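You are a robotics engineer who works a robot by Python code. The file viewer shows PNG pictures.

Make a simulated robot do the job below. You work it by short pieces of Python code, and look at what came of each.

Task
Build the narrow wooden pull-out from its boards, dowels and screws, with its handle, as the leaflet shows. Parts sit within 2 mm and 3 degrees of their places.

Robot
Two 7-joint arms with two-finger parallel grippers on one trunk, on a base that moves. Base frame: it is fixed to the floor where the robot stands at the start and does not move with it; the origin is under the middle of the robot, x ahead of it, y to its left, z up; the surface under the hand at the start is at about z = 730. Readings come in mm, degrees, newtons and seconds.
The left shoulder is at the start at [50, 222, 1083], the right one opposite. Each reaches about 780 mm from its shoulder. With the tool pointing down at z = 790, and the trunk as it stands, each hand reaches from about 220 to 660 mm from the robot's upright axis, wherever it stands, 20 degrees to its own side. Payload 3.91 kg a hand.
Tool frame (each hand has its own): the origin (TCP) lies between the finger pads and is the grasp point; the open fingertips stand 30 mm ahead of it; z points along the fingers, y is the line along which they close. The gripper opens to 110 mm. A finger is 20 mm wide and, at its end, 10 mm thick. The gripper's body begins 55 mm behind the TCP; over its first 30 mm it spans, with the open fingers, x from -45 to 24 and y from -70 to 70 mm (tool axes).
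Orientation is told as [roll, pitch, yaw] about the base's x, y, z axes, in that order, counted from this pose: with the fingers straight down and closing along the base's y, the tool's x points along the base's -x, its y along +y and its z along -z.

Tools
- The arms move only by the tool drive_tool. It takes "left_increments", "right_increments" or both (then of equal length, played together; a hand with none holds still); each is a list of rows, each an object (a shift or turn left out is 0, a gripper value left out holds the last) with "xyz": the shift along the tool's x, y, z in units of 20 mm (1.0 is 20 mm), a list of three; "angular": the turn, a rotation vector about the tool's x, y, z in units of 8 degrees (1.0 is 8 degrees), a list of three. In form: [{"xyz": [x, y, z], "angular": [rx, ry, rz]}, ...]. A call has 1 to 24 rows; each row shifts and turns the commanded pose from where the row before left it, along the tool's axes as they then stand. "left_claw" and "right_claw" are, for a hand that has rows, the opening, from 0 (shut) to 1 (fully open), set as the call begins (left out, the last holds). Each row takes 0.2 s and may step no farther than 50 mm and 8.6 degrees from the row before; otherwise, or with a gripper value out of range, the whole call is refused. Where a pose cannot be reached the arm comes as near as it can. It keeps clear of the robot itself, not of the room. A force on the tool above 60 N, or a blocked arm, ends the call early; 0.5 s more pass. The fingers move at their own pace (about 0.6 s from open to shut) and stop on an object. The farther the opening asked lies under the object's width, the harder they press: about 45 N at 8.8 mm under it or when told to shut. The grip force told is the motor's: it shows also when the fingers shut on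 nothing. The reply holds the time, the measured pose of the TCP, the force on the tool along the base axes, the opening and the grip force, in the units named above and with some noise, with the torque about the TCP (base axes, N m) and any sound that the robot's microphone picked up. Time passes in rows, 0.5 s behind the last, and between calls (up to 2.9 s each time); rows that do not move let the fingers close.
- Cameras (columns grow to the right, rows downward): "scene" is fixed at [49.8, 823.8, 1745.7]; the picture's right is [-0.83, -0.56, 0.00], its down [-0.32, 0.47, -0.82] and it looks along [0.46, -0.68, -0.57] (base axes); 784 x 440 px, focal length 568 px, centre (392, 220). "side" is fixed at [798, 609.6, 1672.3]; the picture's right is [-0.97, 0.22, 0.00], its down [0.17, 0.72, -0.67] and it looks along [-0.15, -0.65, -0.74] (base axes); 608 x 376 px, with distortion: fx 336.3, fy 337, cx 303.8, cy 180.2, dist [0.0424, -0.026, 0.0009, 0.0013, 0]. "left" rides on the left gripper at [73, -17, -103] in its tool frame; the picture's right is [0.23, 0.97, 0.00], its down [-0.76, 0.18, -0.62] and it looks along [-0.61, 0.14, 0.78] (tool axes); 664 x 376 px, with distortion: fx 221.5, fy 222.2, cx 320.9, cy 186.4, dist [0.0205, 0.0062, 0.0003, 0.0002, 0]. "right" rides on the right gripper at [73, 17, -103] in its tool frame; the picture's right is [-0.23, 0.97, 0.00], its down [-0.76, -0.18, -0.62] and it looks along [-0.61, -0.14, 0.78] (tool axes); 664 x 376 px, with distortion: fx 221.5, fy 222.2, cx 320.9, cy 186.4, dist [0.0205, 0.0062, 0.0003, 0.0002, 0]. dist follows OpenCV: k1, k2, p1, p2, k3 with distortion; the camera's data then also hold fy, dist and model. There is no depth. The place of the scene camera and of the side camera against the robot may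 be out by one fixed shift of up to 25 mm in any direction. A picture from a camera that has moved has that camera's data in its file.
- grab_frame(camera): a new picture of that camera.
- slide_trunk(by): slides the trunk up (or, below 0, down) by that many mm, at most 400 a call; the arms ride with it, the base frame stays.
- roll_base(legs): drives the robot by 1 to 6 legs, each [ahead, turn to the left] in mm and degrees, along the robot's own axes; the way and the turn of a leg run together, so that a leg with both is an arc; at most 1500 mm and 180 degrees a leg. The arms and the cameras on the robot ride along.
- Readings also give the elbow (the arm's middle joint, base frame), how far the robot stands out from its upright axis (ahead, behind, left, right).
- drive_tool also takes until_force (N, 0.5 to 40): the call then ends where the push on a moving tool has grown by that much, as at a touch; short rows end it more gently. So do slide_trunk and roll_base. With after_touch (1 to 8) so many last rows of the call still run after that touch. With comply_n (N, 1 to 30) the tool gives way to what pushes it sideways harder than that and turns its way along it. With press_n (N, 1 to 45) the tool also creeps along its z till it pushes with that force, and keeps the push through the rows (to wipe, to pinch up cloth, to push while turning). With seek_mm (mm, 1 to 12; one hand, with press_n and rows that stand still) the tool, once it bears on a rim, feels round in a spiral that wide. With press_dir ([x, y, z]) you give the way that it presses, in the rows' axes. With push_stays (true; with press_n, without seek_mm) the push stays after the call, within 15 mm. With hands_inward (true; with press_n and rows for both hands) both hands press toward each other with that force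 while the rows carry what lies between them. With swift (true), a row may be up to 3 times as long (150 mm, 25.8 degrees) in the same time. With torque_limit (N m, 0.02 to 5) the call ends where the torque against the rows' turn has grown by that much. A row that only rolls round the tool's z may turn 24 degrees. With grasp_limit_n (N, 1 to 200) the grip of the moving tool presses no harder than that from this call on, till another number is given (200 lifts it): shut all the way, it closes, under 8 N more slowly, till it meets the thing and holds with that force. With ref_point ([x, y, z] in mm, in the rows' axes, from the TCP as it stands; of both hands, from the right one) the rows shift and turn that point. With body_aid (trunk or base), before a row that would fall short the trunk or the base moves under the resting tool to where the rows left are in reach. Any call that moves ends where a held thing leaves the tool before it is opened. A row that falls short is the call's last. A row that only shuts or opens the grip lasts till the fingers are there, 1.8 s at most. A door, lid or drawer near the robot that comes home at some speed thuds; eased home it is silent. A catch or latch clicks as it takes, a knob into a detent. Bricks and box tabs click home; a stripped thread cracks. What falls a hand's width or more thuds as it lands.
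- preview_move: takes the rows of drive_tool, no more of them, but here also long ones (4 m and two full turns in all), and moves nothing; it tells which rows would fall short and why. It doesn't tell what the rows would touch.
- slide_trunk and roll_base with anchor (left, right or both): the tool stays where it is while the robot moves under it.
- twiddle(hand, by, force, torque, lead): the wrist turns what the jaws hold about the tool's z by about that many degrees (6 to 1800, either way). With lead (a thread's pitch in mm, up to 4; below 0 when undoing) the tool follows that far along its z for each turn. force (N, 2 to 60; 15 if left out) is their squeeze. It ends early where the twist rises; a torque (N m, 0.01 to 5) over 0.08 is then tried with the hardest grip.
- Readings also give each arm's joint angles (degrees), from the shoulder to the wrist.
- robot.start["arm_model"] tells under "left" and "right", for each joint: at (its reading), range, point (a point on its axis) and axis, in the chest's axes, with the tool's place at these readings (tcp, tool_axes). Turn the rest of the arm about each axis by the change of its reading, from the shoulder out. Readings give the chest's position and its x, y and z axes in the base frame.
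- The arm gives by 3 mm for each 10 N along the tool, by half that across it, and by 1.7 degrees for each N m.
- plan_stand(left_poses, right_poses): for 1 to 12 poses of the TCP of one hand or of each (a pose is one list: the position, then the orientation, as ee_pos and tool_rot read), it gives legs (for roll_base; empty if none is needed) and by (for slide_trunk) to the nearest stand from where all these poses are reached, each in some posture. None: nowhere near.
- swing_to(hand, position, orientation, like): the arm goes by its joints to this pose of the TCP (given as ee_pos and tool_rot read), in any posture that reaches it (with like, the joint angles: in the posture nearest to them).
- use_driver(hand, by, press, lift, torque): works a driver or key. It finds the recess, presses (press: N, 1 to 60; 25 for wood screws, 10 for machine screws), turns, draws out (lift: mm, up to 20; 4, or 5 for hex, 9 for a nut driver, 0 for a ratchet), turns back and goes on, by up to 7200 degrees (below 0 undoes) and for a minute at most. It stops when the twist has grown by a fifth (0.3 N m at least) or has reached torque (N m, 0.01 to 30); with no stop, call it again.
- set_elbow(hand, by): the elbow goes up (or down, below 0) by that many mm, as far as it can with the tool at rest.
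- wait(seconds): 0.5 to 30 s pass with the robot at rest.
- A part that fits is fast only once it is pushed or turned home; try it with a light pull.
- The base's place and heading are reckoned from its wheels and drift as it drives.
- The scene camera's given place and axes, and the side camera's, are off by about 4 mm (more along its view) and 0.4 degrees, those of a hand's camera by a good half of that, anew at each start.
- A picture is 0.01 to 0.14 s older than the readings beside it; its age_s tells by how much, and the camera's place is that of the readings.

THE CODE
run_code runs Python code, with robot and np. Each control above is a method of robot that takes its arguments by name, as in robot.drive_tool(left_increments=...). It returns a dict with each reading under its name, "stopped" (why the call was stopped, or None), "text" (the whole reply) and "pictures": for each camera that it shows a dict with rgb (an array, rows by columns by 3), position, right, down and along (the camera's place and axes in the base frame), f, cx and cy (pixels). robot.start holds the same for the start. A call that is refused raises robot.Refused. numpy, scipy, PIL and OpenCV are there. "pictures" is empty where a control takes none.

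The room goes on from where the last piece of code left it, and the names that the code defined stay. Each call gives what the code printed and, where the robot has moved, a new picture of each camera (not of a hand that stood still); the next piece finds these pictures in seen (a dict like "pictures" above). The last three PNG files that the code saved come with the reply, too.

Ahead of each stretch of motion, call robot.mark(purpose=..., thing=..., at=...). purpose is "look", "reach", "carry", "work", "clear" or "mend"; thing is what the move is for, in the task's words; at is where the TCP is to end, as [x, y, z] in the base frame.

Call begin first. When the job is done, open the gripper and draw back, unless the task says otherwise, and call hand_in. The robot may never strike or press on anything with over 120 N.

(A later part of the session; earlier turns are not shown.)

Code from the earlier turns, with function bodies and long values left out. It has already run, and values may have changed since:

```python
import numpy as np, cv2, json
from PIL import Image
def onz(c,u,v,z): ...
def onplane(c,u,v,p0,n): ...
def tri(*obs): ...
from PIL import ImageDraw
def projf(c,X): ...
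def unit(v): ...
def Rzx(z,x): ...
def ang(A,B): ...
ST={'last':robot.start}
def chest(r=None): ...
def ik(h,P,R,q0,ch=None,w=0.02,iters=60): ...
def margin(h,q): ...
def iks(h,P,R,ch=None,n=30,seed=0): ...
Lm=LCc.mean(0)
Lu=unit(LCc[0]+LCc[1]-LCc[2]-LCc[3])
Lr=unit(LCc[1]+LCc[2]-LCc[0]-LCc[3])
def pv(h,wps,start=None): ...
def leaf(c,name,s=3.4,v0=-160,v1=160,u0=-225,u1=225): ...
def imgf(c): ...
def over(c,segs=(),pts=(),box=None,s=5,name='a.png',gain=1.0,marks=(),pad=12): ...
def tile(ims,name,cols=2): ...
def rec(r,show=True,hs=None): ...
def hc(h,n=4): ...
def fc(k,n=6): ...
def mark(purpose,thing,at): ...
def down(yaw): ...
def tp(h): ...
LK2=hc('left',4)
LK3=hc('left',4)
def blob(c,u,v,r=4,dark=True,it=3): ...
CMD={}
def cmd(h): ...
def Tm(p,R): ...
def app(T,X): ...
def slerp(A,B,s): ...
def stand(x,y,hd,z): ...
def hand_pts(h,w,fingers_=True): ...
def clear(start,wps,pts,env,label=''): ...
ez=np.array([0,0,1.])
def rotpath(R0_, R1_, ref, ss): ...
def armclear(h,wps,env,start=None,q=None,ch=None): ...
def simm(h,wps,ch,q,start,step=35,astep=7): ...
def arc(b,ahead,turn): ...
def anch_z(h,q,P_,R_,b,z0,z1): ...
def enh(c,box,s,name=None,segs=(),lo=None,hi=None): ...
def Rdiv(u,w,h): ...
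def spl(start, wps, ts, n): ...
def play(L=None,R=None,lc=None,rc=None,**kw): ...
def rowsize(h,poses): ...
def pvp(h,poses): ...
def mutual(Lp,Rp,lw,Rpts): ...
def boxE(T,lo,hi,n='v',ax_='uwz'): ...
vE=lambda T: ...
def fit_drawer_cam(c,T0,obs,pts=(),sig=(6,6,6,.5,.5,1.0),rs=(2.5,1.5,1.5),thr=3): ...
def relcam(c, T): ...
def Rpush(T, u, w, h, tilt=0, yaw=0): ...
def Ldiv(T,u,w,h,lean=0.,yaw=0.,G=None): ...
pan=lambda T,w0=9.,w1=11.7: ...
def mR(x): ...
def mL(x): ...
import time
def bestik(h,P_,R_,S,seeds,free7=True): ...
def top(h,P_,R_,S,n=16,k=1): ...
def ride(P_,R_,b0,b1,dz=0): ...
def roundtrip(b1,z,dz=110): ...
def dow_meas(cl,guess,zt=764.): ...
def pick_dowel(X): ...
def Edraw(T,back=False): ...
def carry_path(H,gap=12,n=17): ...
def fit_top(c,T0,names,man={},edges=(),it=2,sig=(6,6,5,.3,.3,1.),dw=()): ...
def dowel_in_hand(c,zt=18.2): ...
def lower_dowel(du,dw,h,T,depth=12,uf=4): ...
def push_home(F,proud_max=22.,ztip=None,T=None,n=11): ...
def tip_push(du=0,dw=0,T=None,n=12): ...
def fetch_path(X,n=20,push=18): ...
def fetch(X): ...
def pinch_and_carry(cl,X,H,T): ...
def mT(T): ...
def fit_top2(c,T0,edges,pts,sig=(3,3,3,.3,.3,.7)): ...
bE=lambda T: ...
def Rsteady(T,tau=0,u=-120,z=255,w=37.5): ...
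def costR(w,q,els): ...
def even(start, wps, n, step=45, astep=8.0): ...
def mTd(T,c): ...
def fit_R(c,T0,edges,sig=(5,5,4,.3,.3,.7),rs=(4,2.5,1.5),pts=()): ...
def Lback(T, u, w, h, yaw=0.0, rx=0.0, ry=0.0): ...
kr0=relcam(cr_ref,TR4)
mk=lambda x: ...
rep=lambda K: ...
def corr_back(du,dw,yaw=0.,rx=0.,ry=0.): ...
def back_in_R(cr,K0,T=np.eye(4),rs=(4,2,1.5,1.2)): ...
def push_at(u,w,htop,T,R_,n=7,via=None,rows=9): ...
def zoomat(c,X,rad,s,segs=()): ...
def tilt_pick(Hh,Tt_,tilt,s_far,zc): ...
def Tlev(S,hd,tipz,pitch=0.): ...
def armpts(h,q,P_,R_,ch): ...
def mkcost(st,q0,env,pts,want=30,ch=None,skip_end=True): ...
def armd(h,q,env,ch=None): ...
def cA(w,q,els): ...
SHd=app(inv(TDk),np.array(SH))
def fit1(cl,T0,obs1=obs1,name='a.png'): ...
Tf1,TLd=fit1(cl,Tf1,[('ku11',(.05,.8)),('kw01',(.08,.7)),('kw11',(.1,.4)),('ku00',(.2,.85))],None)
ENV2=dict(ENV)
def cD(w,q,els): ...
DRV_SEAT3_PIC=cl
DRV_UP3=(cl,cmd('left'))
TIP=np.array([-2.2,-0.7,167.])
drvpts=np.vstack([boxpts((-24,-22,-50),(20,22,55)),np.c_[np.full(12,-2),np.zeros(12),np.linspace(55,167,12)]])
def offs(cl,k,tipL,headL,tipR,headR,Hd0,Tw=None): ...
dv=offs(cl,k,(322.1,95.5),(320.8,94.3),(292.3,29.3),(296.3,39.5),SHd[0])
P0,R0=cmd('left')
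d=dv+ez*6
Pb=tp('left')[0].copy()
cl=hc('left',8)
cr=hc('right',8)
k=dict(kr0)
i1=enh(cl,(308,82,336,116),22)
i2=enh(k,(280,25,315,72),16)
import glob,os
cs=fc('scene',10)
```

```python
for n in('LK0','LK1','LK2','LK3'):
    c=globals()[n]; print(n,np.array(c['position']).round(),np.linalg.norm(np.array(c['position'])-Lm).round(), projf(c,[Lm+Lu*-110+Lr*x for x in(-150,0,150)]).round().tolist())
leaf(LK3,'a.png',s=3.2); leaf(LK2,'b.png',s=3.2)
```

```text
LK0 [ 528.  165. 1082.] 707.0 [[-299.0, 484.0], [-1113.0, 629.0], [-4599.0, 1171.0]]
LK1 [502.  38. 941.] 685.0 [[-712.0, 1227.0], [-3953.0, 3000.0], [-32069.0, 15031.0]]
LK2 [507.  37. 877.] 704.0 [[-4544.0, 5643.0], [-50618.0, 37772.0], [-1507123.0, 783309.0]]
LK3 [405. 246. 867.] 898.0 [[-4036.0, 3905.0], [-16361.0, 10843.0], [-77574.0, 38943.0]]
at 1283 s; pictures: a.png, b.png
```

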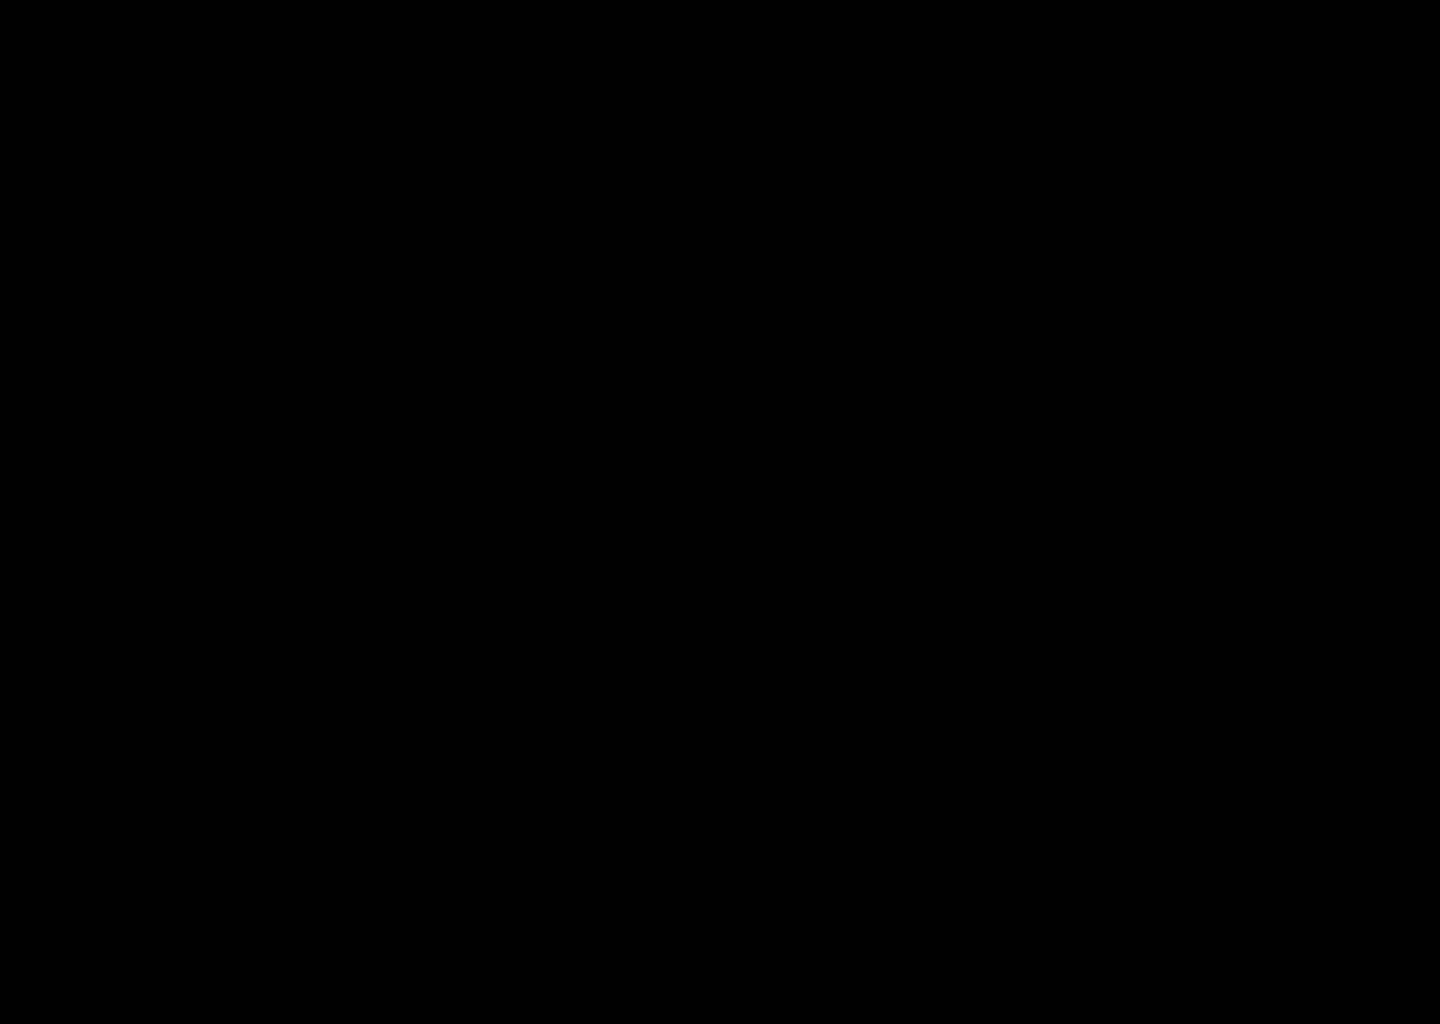

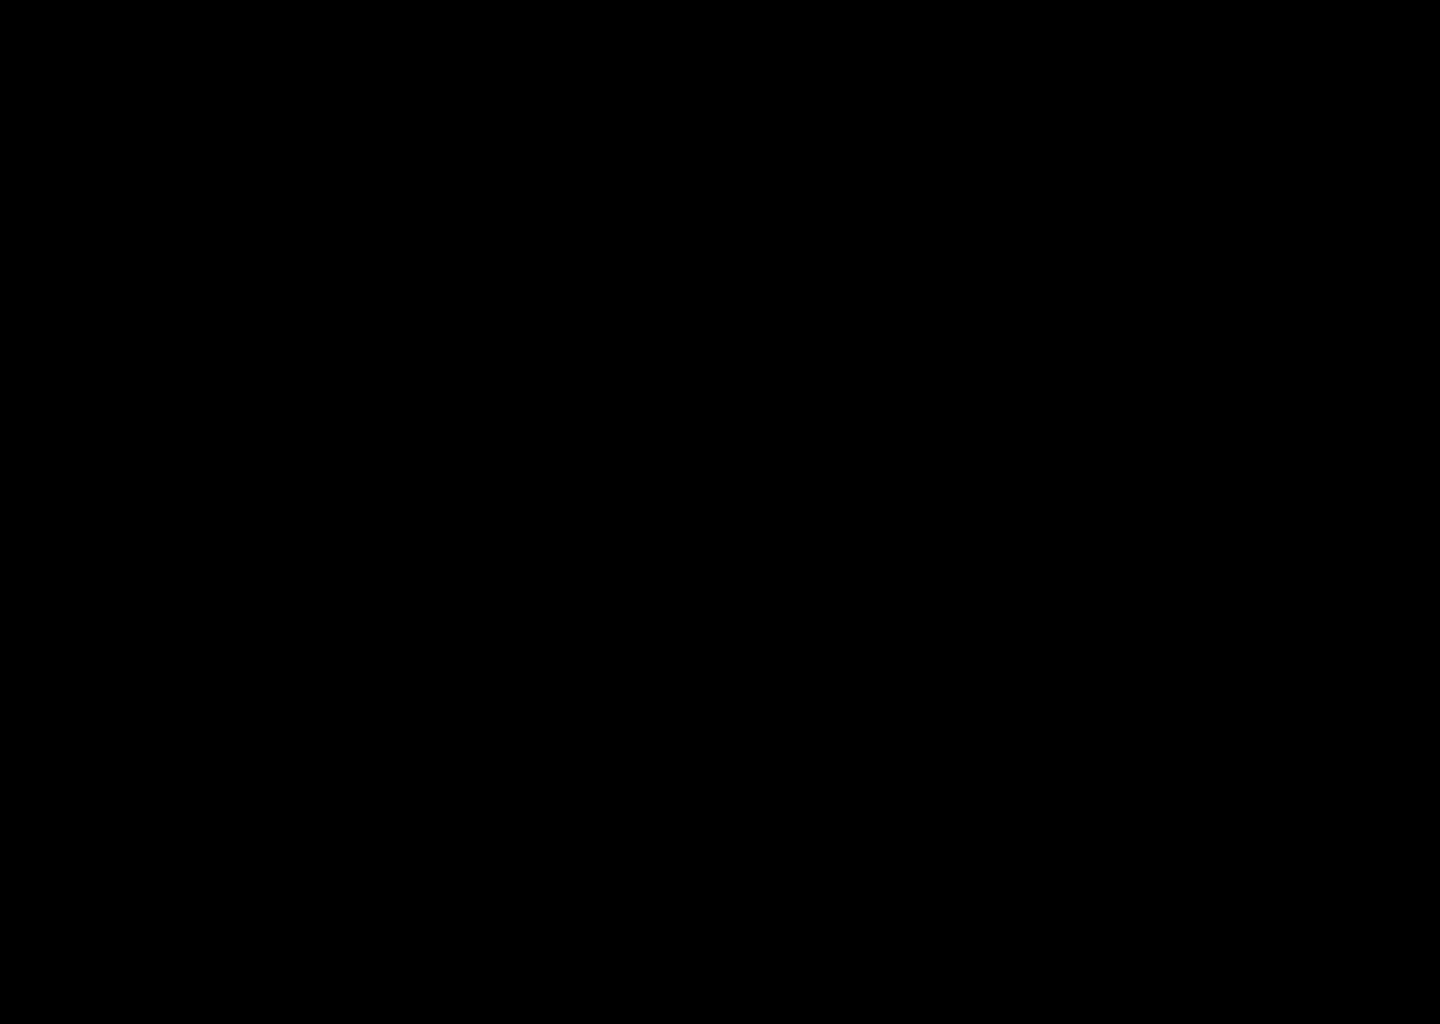

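```python
cands=[]
for n,c in list(globals().items()):
    if isinstance(c,dict) and 'rgb' in c and 'position' in c and 'along' in c:
        try:
            d=np.linalg.norm(np.array(c['position'])-Lm); uv=projf(c,[Lm+Lu*-110])[0]
            if d<500 and 0<uv[0]<664 and 0<uv[1]<376: cands.append((round(d),n,uv.round().tolist()))
        except Exception as e: pass
print(sorted(cands))
for (d,n,_),nm in zip(sorted(cands),('a.png','b.png')): leaf(globals()[n],nm,s=3.2)
```

```text
[(289, 'RB3', [323.0, 69.0])]
at 1283 s; pictures: a.png
```

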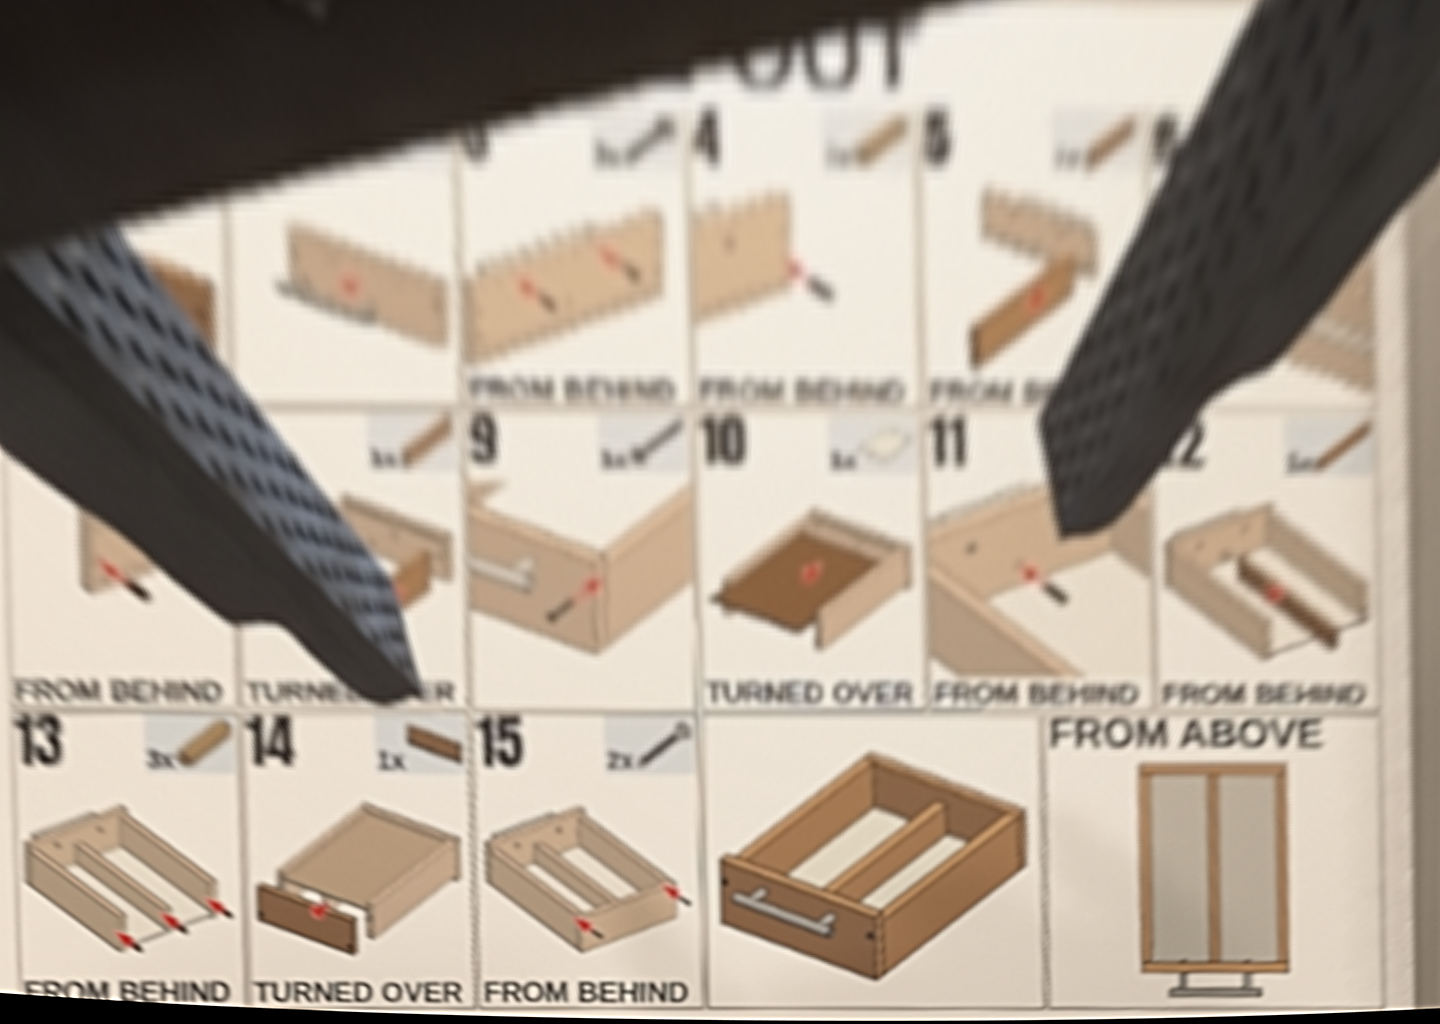

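```python
TDs=Tf1.copy(); print(TDs[:3,3].round(1),np.degrees(np.arctan2(TDs[1,0],TDs[0,0])))
def Gcom(pitch,cam,h=125,wt=47):   # tool in the drawer frame; pitch>0: pointing toward the front
    z=np.array([0,-np.cos(np.radians(pitch)),-np.sin(np.radians(pitch))]); return Tm(np.array([0,wt,h]),Rzx(z,ez*cam))
def Tflat(x,y,yaw=4.7,zt=730):      # lying on its bottom, the front's inner face at x,y; back away from the robot
    a=np.array([np.cos(np.radians(yaw)),np.sin(np.radians(yaw)),0]); return Tm(np.array([x,y,zt]),np.stack([np.cross(ez,a),ez,a],1))
TE=Tflat(450,-255); print(np.linalg.det(TE[:3,:3]), ang(TE[:3,:3],TDs[:3,:3]))
cp,cR=chest(); hd0=np.degrees(np.arctan2(cR[1,0],cR[0,0])); fw=cR[:,0]
out=[]
for cam in(1,-1):
  for pitch in(-15,0,15):
    G=Gcom(pitch,cam); A=TDs@G; B=TE@G
    for D in(130,170,210):
      for zc in(1000,1080,1160):
        ch=(np.r_[(cp-fw*D)[:2],zc],cR)
        sb=iks('right',B[:3,3],B[:3,:3],ch,n=6)
        if not sb: continue
        sa=iks('right',A[:3,3],A[:3,:3],ch,n=8)
        if sa: out.append((cam,pitch,D,zc,round(sa[0][0]),round(sb[0][0]))); print(out[-1],sa[0][1].round(),sa[0][2].round(),sb[0][1].round())
```

```text
[444.7  15.9 745.1] 94.3623087931871
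1.0 90.05394662529663
(1, -15, 130, 1000, 2, 3) [ -23.  -21.  -34.  121.  -92.   -9. -122.] [-54. -71. 741.] [  52.   11.  -13.   70. -161.  104.    0.]
(1, -15, 130, 1080, 25, 4) [  -8.    2.  -46.  109. -104.  -36.  -89.] [  -1. -190.  783.] [ 52. -19.  39.  65. 146.  89. -32.]
(1, -15, 130, 1160, 34, 7) [   3.   11.  -60.   93. -104.  -54.  -72.] [  50. -235.  865.] [  44.   12.  -21.   54. -157.   79.    0.]
(1, -15, 170, 1000, 2, 3) [ -13.  -21.  -31.  116.  -77.  -11. -132.] [-50. -72. 729.] [  61.    9.  -14.   52. -161.   96.   -3.]
(1, -15, 170, 1080, 26, 5) [  0.   3. -46. 104. -97. -37. -89.] [   2. -193.  782.] [ 67. -18.  61.  46. 128.  76. -32.]
(1, -15, 170, 1160, 33, 12) [  10.   10.  -60.   88. -100.  -53.  -71.] [  43. -229.  870.] [ 64. -11.  67.  29. 125.  63. -27.]
(1, -15, 210, 1000, 2, 15) [  -4.  -21.  -27.  109.  -72.  -12. -134.] [-48. -74. 725.] [ 83.  -8.  75.  21. 111.  75. -22.]
(1, 0, 130, 1000, 2, 2) [ -19.  -21.  -40.  128.  -50.  -32. -166.] [-39. -70. 737.] [ 77. -21.  66.  48. -68. -96. 147.]
(1, 0, 130, 1080, 2, 5) [ -26.  -21.  -32.  118.  -63.  -15. -148.] [-68. -72. 825.] [ 71. -18.  67.  42. 114.  87. -30.]
(1, 0, 130, 1160, 17, 14) [-17.  -6. -36. 104. -99. -24. -97.] [ -43. -145.  874.] [ 66.  -9.  66.  21. 117.  75. -20.]
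(-1, -15, 130, 1000, 2, 5) [-22. -21. -34. 121. -92.  -9.  58.] [-54. -71. 740.] [  58.   24.  -35.   70. -138.   97. -167.]
(-1, -15, 130, 1080, 2, 4) [-25. -21. -27. 109.   4.  14. -34.] [-65. -73. 823.] [ 101.  -19.  143.   65. -113.  -43.  -47.]
(-1, -15, 130, 1160, 3, 7) [-22. -20. -21.  93.  -5.  28. -21.] [-53. -79. 896.] [  88.  -16.  140.   54. -111.  -39.  -45.]
(-1, -15, 170, 1080, 2, 8) [-16. -21. -24. 104.  14.  13. -41.] [-65. -73. 811.] [  93.  -15.  132.   46. -113.  -51.  -36.]
(-1, -15, 170, 1160, 3, 13) [-14. -20. -19.  88.  -2.  27. -22.] [-56. -79. 887.] [  80.   -9.  134.   29. -119.  -47.  -28.]
(-1, 0, 130, 1160, 15, 16) [ -19.   -8.  -34.  104. -101.  -22.   84.] [ -48. -136.  877.] [  77.   -7.  128.   22. -124.  -64.  -20.]
at 1283 s; pictures: none, as the robot has not moved
```

```python
qr=np.array(ST['last']['right_joint angles'],float); PR,RR=tp('right'); bb=(cp[0],cp[1],hd0)
def carry_w(G,TE,lift=18):
    C=np.array([0,37,125.]); A=app(TDs,C); B=app(TE,C); ws=[]
    for s,sr,dz in((0,0,lift),(.3,.12,lift+8),(.62,.5,18),(.88,.88,-35),(1,1,None)):
        R_=slerp(TDs[:3,:3],TE[:3,:3],sr); p=A+(B-A)*s; p[2]=A[2]+dz if dz is not None else B[2]+14
        T=Tm(p-R_@C,R_)@G; ws.append((T[:3,3],T[:3,:3]))
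    T=TE@G; return ws+[(T[:3,3],T[:3,:3])]
def TE_at(cx,cy,yaw):
    T=Tflat(0,0,yaw); T[:3,3]+=np.array([cx,cy,0])-np.r_[app(T,[0,37,125.])[:2],0]; return T
res=[]
t0=time.time()
for zc in(1120,1170):
  q1=anch_z('right',qr,PR,RR,bb,cp[2],zc)[0]
  for D in(130,170):
    ch=(np.r_[(cp-fw*D)[:2],zc],cR); st=(PR-fw*D,RR); st2=(st[0]-RR[:,2]*50,RR); q2=ik('right',*st2,q1,ch)[0]
    for cam in(1,-1):
      for pitch in(-20,-10):
        G=Gcom(pitch,cam,wt=50); A=TDs@G; pre=(A[:3,3]-A[:3,2]*60,A[:3,:3])
        for ref in([None] if cam==1 else [(1,1,0),(-1,-1,0)]):
          Rs=[slerp(RR,pre[1],s) for s in(.33,.66)] if ref is None else rotpath(RR,pre[1],ref,(.33,.66))
          wa=[(st2[0]+(pre[0]-st2[0])*s,R_) for s,R_ in zip((.33,.66),Rs)]+[pre,(A[:3,3],A[:3,:3])]
          qa,e,mm,els=simm('right',wa,ch,q2,st2)
          if e>2: continue
          for yaw in(4.7,-25):
            TE=TE_at(570,-262,yaw); qb,e2,mm2,els2=simm('right',carry_w(G,TE),ch,qa,wa[-1])
            if e2<2: print(zc,D,cam,pitch,ref,yaw,'m',round(mm),round(mm2),qa.round(),qb.round(),els[-1].round(),els2[-1].round())
print(time.time()-t0)
```

```text
1120 130 -1 -20 (1, 1, 0) 4.7 m 11 2 [-19. -12. -30.  98.  18.  30. -40.] [ 40.  -4.  15.  67.  -6. -86. -20.] [ -45. -118.  840.] [ 232. -191.  903.]
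1120 130 -1 -20 (1, 1, 0) -25 m 11 2 [-19. -12. -30.  98.  18.  30. -40.] [ 41. -11.  18.  66. -23. -84.   8.] [ -45. -118.  840.] [ 236. -160.  910.]
1120 130 -1 -10 (1, 1, 0) 4.7 m 4 2 [-25. -19. -26. 105.  16.  15. -43.] [ 47.  -3.  13.  55.  -8. -92. -18.] [-68. -83. 860.] [ 257. -202.  931.]
1120 170 1 -10 None -25 m 11 2 [ -14.  -12.  -29.  100. -128.  -18.  -72.] [  60.    3.   -7.   29.    4.  -80. -159.] [ -58. -114.  835.] [ 253. -226.  990.]
1120 170 -1 -20 (1, 1, 0) 4.7 m 10 2 [-12. -13. -27.  93.  18.  28. -38.] [ 49.  -3.  15.  50.  -7. -79. -19.] [ -49. -110.  835.] [ 225. -201.  940.]
1120 170 -1 -20 (1, 1, 0) -25 m 10 2 [-12. -13. -27.  93.  18.  28. -38.] [ 50.  -8.  19.  49. -24. -77.  12.] [ -49. -110.  835.] [ 229. -175.  946.]
1170 130 -1 -20 (1, 1, 0) 4.7 m 14 2 [-15.  -9. -30.  86.  20.  39. -37.] [ 38.  -4.  17.  60.  -6. -77. -21.] [ -28. -133.  883.] [ 227. -191.  949.]
1170 130 -1 -20 (1, 1, 0) -25 m 14 2 [-15.  -9. -30.  86.  20.  39. -37.] [ 39.  -9.  18.  59. -22. -75.  11.] [ -28. -133.  883.] [ 230. -168.  953.]
1170 130 -1 -10 (1, 1, 0) 4.7 m 9 2 [-21. -14. -27.  95.  20.  24. -42.] [ 46.  -2.  14.  47.  -8. -82. -18.] [ -54. -107.  896.] [ 255. -205.  978.]
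1170 130 -1 -10 (1, 1, 0) -25 m 9 2 [-21. -14. -27.  95.  20.  24. -42.] [ 47.  -6.  20.  46. -21. -81.  11.] [ -54. -107.  896.] [ 259. -185.  983.]
1170 170 -1 -20 (1, 1, 0) 4.7 m 12 2 [ -8. -11. -28.  81.  20.  37. -35.] [ 49.  -2.  18.  39.  -8. -68. -20.] [ -34. -124.  880.] [ 225. -204.  991.]
1170 170 -1 -20 (1, 1, 0) -25 m 12 2 [ -8. -11. -28.  81.  20.  37. -35.] [ 51.  -6.  20.  38. -24. -67.  15.] [ -34. -124.  880.] [ 229. -184.  996.]
6.236119985580444
at 1283 s; pictures: none, as the robot has not moved
```

```python
def stand_after(legs,zc,b0=None):
    b=b0 or bb
    for a,t_ in legs: b=arc(b,a,t_)
    return stand(*b,zc)
def ride_pose(P_,R_,ch0,ch1):
    Rr=ch1[1]@ch0[1].T; return (ch1[0]+Rr@(P_-ch0[0]),Rr@R_)
t0=time.time(); res=[]
for zc in(1120,1170):
  q1=anch_z('right',qr,PR,RR,bb,cp[2],zc)[0]; ch0=(np.r_[cp[:2],zc],cR)
  s1=(PR-RR[:,2]*55,RR); q2=ik('right',*s1,q1,ch0)[0]
  for D,tn in((150,15),(150,28),(190,15),(190,28)):
    ch=stand_after([(-D,tn)],zc); st2=ride_pose(*s1,ch0,ch)
    for cam in(1,-1):
      for pitch in(-20,-10,0):
        G=Gcom(pitch,cam,wt=50); A=TDs@G; pre=(A[:3,3]-A[:3,2]*60,A[:3,:3])
        for ref in([None] if cam==1 else [(1,1,0),(-1,-1,0)]):
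          Rs=[slerp(st2[1],pre[1],s) for s in(.33,.66)] if ref is None else rotpath(st2[1],pre[1],ref,(.33,.66))
          wa=[(st2[0]+(pre[0]-st2[0])*s,R_) for s,R_ in zip((.33,.66),Rs)]+[pre,(A[:3,3],A[:3,:3])]
          qa,e,mm,els=simm('right',wa,ch,q2,st2)
          if e>2: continue
          for yaw in(4.7,-25):
            TE=TE_at(570,-262,yaw); qb,e2,mm2,els2=simm('right',carry_w(G,TE),ch,qa,wa[-1])
            if e2<2 and min(mm,mm2)>6: print(zc,D,tn,cam,pitch,ref,yaw,'m',round(mm),round(mm2),qa.round(),qb.round(),els[-1].round(),els2[-1].round())
print(time.time()-t0)
```

```text
1170 150 15 1 0 None -25 m 13 12 [-14.   4. -37. 106. -92. -43. -94.] [  42.   18.    1.   50.   13.  -93. -157.] [  11. -216.  877.] [ 281. -250.  973.]
1170 190 15 1 0 None -25 m 15 13 [ -5.   7. -38. 102. -85. -45. -95.] [  60.   18.   -8.   19.   16.  -79. -159.] [  17. -221.  873.] [ 292. -237. 1044.]
1170 190 28 1 0 None -25 m 12 11 [-17.  -2. -23. 107. -96. -40. -93.] [  35.   25.   16.   54.   10.  -95. -158.] [   2. -207.  881.] [ 282. -244.  963.]
23.711930513381958
at 1283 s; pictures: none, as the robot has not moved
```

```python
t0=time.time(); res=[]
for zc in(1200,cp[2]):
  q1=anch_z('right',qr,PR,RR,bb,cp[2],zc)[0]; ch0=(np.r_[cp[:2],zc],cR)
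  s1=(PR-RR[:,2]*55,RR); q2=ik('right',*s1,q1,ch0)[0]
  for D,tn in((130,12),(130,22),(160,12),(160,22),(190,22),(190,30)):
    ch=stand_after([(-D,tn)],zc); st2=ride_pose(*s1,ch0,ch)
    for pitch in(-6,0,8):
        G=Gcom(pitch,1,wt=49); A=TDs@G; pre=(A[:3,3]-A[:3,2]*60,A[:3,:3])
        wa=[pre,(A[:3,3],A[:3,:3])]
        qa,e,mm,els=simm('right',wa,ch,q2,st2)
        if e>2: continue
        for cx,cy,yaw in((585,-240,-25),(570,-255,-45),(540,-290,-85.3)):
            TE=TE_at(cx,cy,yaw); qb,e2,mm2,els2=simm('right',carry_w(G,TE),ch,qa,wa[-1])
            if e2<2 and min(mm,mm2)>11: print(round(zc),D,tn,pitch,yaw,'m',round(mm),round(mm2),qa.round(),qb.round(),els[-1].round(),els2[-1].round())
print(time.time()-t0)
```

```text
1200 160 22 8 -25 m 14 13 [ -15.    5.  -33.  107.  -82.  -47. -100.] [  51.   22.    1.   25.   16.  -86. -158.] [  27. -227.  908.] [ 331. -232. 1042.]
1200 190 22 8 -85.3 m 16 13 [ -7.  10. -36. 104. -75. -52. -99.] [  40.   19.   28.   45.    3.  -91. -110.] [  43. -239.  905.] [ 265. -241.  997.]
1200 190 30 8 -25 m 14 14 [-13.   8. -29. 107. -78. -53. -98.] [  49.   29.    2.   25.   21.  -86. -158.] [  47. -242.  908.] [ 331. -234. 1045.]
1200 190 30 8 -45 m 14 11 [-13.   8. -29. 107. -78. -53. -98.] [  39.   28.   16.   39.   16.  -91. -140.] [  47. -242.  908.] [ 305. -244. 1011.]
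1235 160 12 8 -85.3 m 22 19 [-13.  -1. -33.  95. -91. -36. -92.] [  49.   13.   29.   27.   -7.  -79. -114.] [  -7. -190.  941.] [ 279. -240. 1058.]
1235 190 22 8 -85.3 m 20 18 [-14.  -3. -24.  96. -92. -36. -92.] [  44.   18.   38.   34.   -7.  -82. -115.] [  -6. -191.  942.] [ 276. -232. 1043.]
7.095056772232056
at 1283 s; pictures: none, as the robot has not moved
```

```python
P0,R0=cmd('left'); Pu,Ru=DRV_UP3[0]['tcp']; Ru=down(92.5); Pend=np.array([651.3,-45.6,990.])
wps=[(P0+ez*16+np.array([4,0,0]),R0),(np.array([440,95,1238.]),slerp(R0,Ru,.2)),(np.array([540,35,1195.]),slerp(R0,Ru,.55)),(np.array([628,-30,1090.]),slerp(R0,Ru,.9)),(Pend+np.array([-2,1,22]),Ru),(Pend,Ru)]
w=[wps[0]]+even(wps[0],wps[1:5],11)+[wps[5]]; print(rowsize('left',w)); t_=pvp('left',w); print(t_)
ENV3={k_:v for k_,v in ENV2.items() if k_ not in('red','screw0','screw1')}
clear(w[0],w[1:],np.vstack([drvpts,hand_pts('left',42)]),ENV3,'driver'); qq=armclear('left',w+[(Pend-ez*84,Ru)],ENV3); print(margin('left',qq).round())
print(pv('left',w+[(Pend-ez*42,Ru),(Pend-ez*84,Ru)],start=cmd('left')))
```

```text
(np.float64(38.1), np.float64(5.6))
every row is in reach
  clear driver {'block': (24, [651, -46, 990]), 'yellow': (48, [651, -46, 990]), 'pull': (20, [388, 116, 1227])}
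  arm axis {'pull': 143} [  80.   -7. -107.   43.   95.  -73.  146.] [ 473.  165. 1181.]
[90. 16. 40. 41. 69. 42. 26.]
every row is in reach
at 1283 s; pictures: scene, side
```

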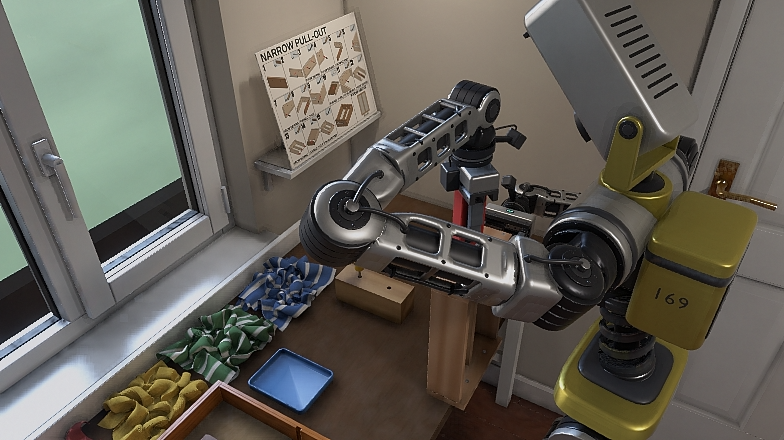

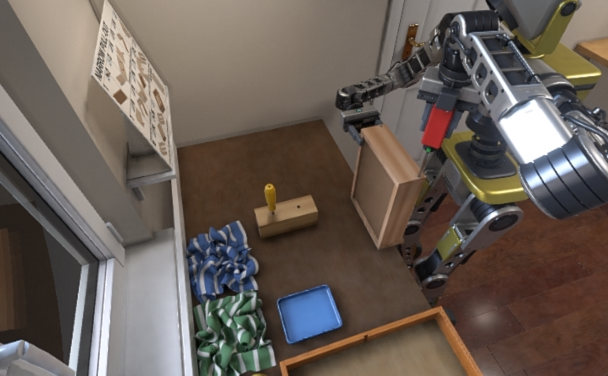

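```python
mark('carry','driver',(651.3,-45.6,906.3))
r=play(L=w)
cl=hc('left',8); cr=hc('right',8); k=dict(kr0); k['rgb']=cr['rgb']; k['rgbf']=imgf(cr)
c0_=DRV_UP3[0]; h0=blob(c0_,321.8,86.7,5); Hw=onz(c0_,*h0,799); print('hole',Hw.round(1))
i1=over(cl,pts=[Hw],box=(290,60,360,125),s=9,name=None); i2=enh(k,(280,35,320,75),15); tile([i1,i2],'a.png')
enh(cr,(540,225,664,300),7,name='b.png')
```

```text
t=1285.6 stopped=None
  L p=[650.  -44.6 988.8] rpy=[ 0.2  0.1 92.5] F=[0.2, 0.8, -2.8] T=[-0.01, 0.0, 0.01] w=41.9 g=44.3 q=[90, -2, -104, 52, 99, -79, 150] el=[483, 184, 1229]
  | stops so far: 2, the hardest at 65 N
  err left [ 1.3 -1.   1.2] 0.21
hole [651.6 -42.5 799. ]
at 1286 s; pictures: scene, right, left, side, a.png, b.png
```

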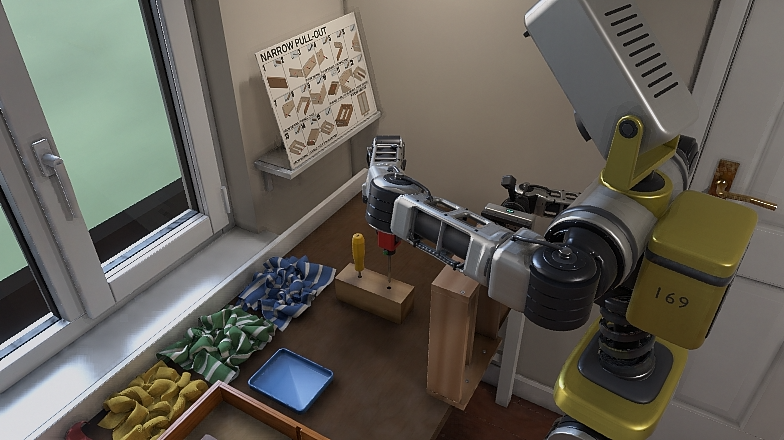

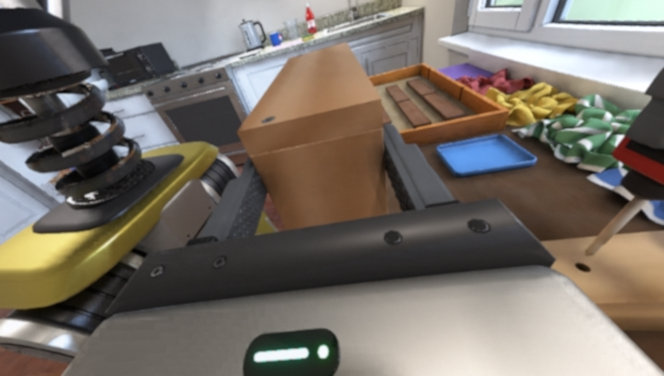

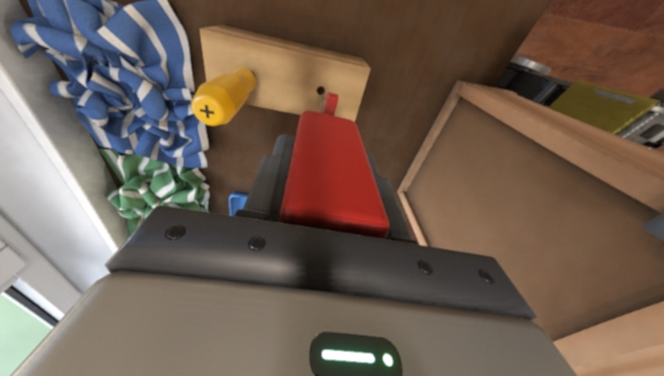

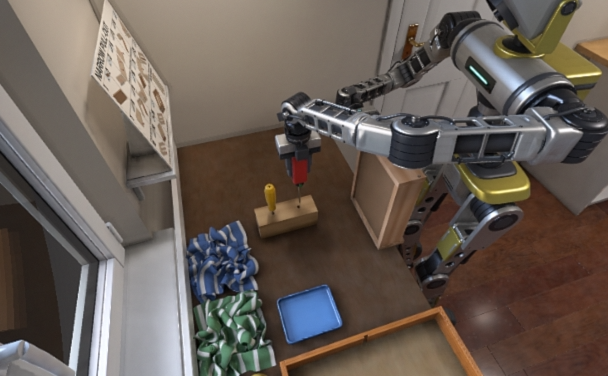

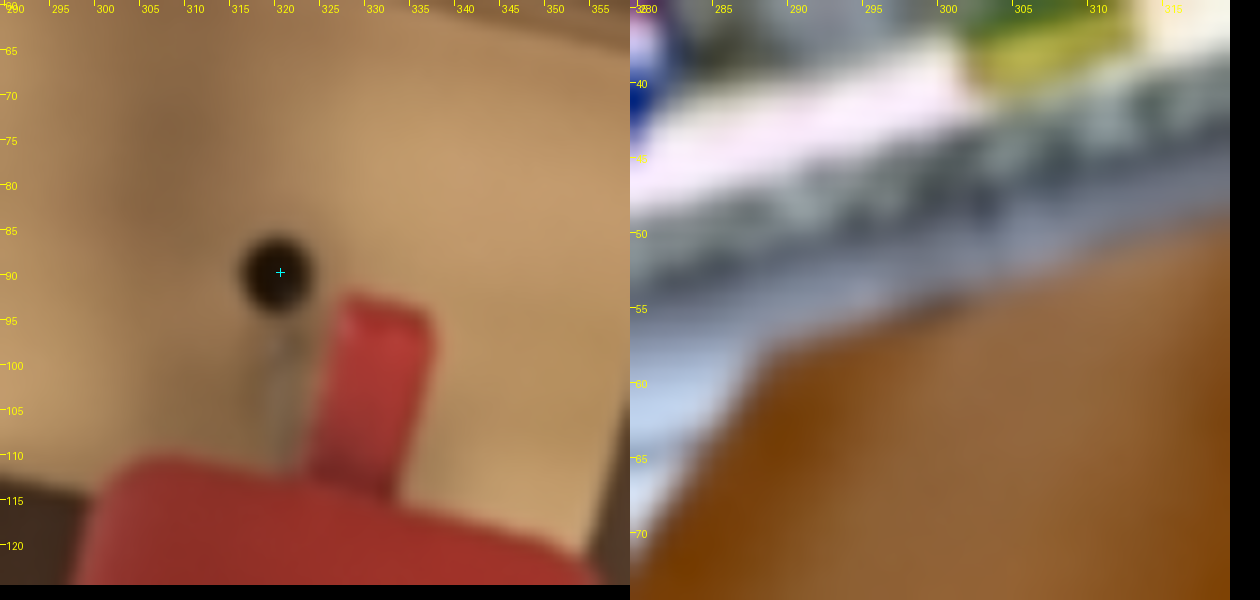

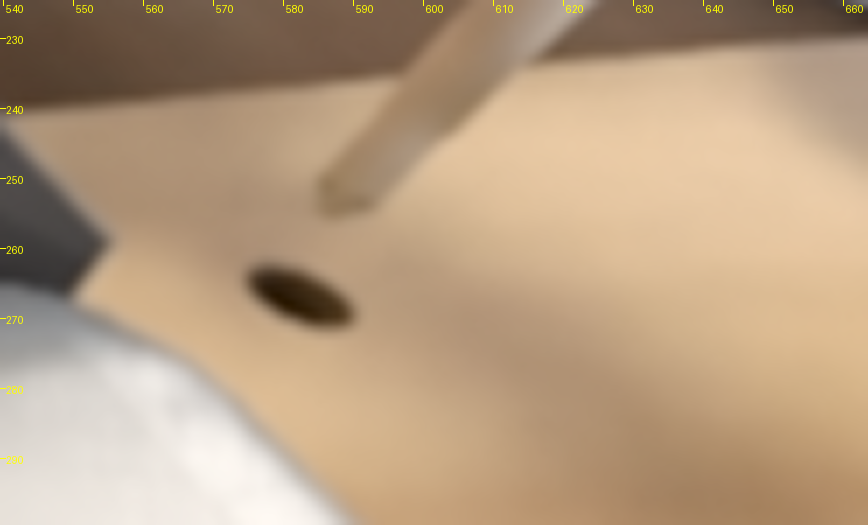

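```python
hL=blob(cl,320.3,89.8,5); hR=blob(cr,582.5,266.8,8); HL=onz(cl,*hL,799); HR=onz(cr,*hR,799); print(hL,hR,HL.round(1),HR.round(1),tri((cl,*hL),(cr,*hR)))
Tl=Tm(*cl['tcp']); tipw_=app(Tl,TIP); print('tip',tipw_.round(1))
X,e=tri((cl,*hL),(cr,*hR)); 
o1=enh(cr,(555,170,664,285),7,segs=[[HR,HR+ez*80],[tipw_-HL+HR,tipw_-HL+HR+Tl[:3,:3]@np.array([0,0,-60.])]],name='a.png')
cs=fc('side',8); cs2=fc('scene',8)
tile([zoomat(cs,HL+ez*30,22,14),zoomat(cs2,HL+ez*30,26,12)],'b.png')
```

```text
[320.25  89.96] [582.28 267.12] [652.1 -42.1 799. ] [652.6 -41.  799. ] (array([651.98, -41.92, 799.89]), [0.4, 0.4])
tip [650.1 -42.8 821.8]
at 1286 s; pictures: a.png, b.png
```

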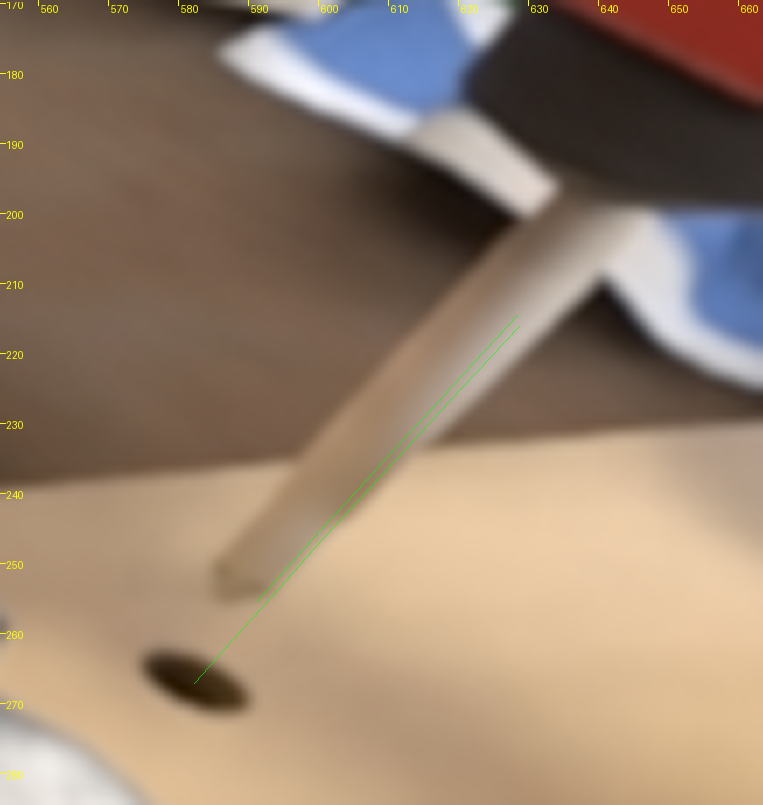

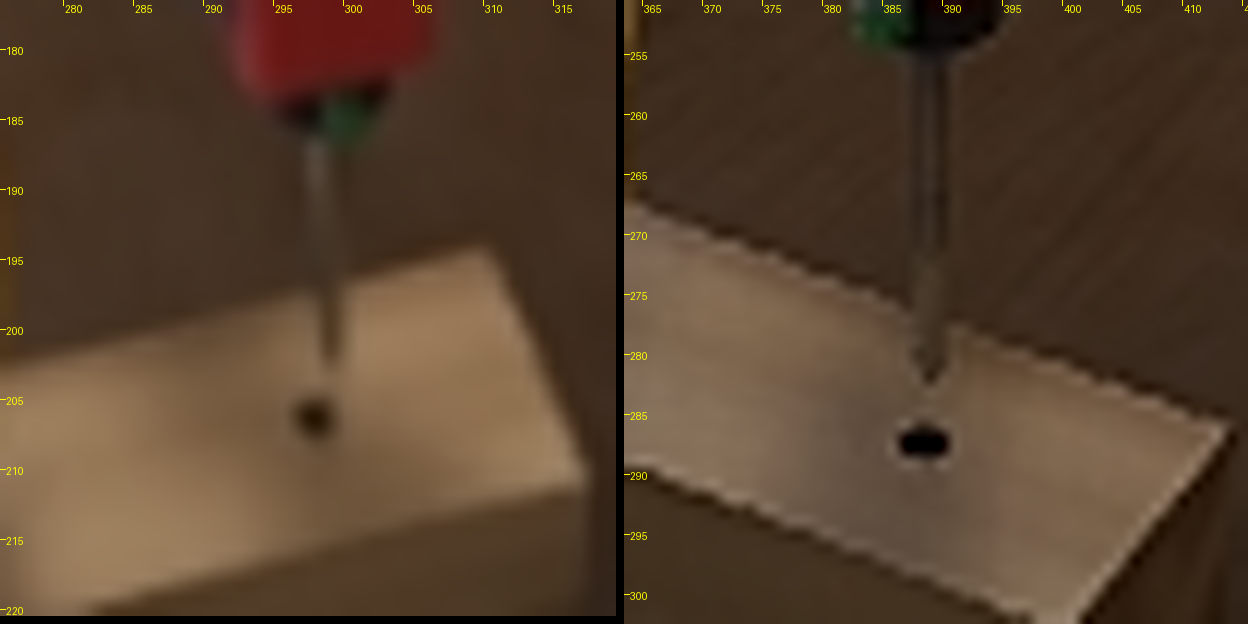

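```python
from scipy.ndimage import map_coordinates
ax=cl['tcp'][1][:,2]*-1
def prof_across(c,Hw_,zs,half,n=81):
    v=unit(Hw_-np.array(c['position'])); s=unit(np.cross(v,ax)); ds=np.linspace(-half,half,n); im=imgf(c).astype(float); out=[]
    for z in zs:
        uv=projf(c,Hw_+ax*z+ds[:,None]*s); out.append(np.stack([map_coordinates(im[...,ch_],[uv[:,1],uv[:,0]],order=3) for ch_ in range(3)],1))
    return s,np.array(out)
ims=[]
for c,px,rr in((cr,hR,8),(cs,(298,206.3),2),(cs2,(388.4,287.5),3),(cl,hL,5)):
    hb=blob(c,*px,rr); Hc=onz(c,*hb,799.5); s,P_=prof_across(c,Hc,np.arange(90,-12,-.25),16,129)
    print(s.round(2),hb.round(2))
    P_=(P_-P_.min())/(np.percentile(P_,99)-P_.min()); im=Image.fromarray((np.clip(P_,0,1)**.7*255).astype(np.uint8)).resize((258,816),Image.BICUBIC); d=ImageDraw.Draw(im)
    for m in range(-12,13,2): d.line([(129+m*8,0),(129+m*8,14 if m else 816)],fill=(0,255,0)); d.line([(129+m*8,400),(129+m*8,408)],fill=(0,255,0))
    ims.append(im)
tile(ims,'a.png',4)
```

```text
[ 0.6 -0.8 -0. ] [582.28 267.12]
[-0.98  0.2   0.  ] [298.04 206.38]
[-0.81 -0.58  0.  ] [388.53 287.41]
[ 0.97  0.25 -0.  ] [320.25  89.96]
at 1286 s; pictures: a.png
```

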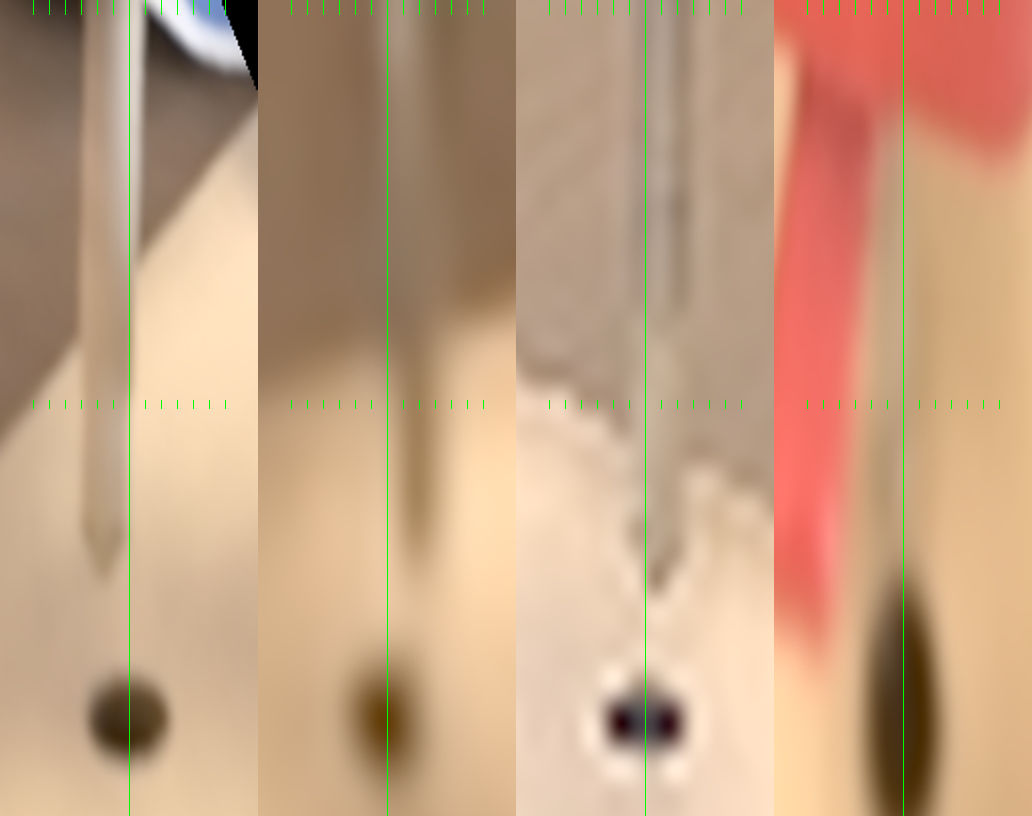

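```python
P0,R0=cmd('left'); dd=np.array([2.4,-1.5,0])
w=[(P0+dd*.8-ez*4,R0),(P0+dd-ez*9,R0)]+[(P0+dd-ez*s,R0) for s in(14,19,24,34,44,54,64,72,77,80,82,84,86,88)]
r=play(L=w,until_force=7)
cl=hc('left',8)
tile([over(cl,box=(230,60,420,240),s=3.5,name=None),over(DRV_SEAT3_PIC,box=(230,60,420,240),s=3.5,name=None)],'a.png')
```

```text
t=1290.4 stopped=stopped in row 16 (left hand): the force on the tool changed by as much as was asked; the commanded pose now lies on the row's line, as far along as the tool got
  L p=[652.7 -45.5 905.5] rpy=[ 0.2 -0.  92.4] F=[0.1, 1.3, -2.6] T=[0.08, -0.03, 0.0] w=41.9 g=44.6 q=[80, -7, -105, 41, 94, -73, 145] el=[473, 162, 1174]
  | stops so far: 2, the hardest at 65 N | stopped in row 16 (left hand): the force on the tool changed by as much as was asked; the commanded pose now lies on the row's line, as far along as the tool got
  err left [ 1.  -1.6 -3.5] 0.23
at 1290 s; pictures: scene, left, side, a.png
```

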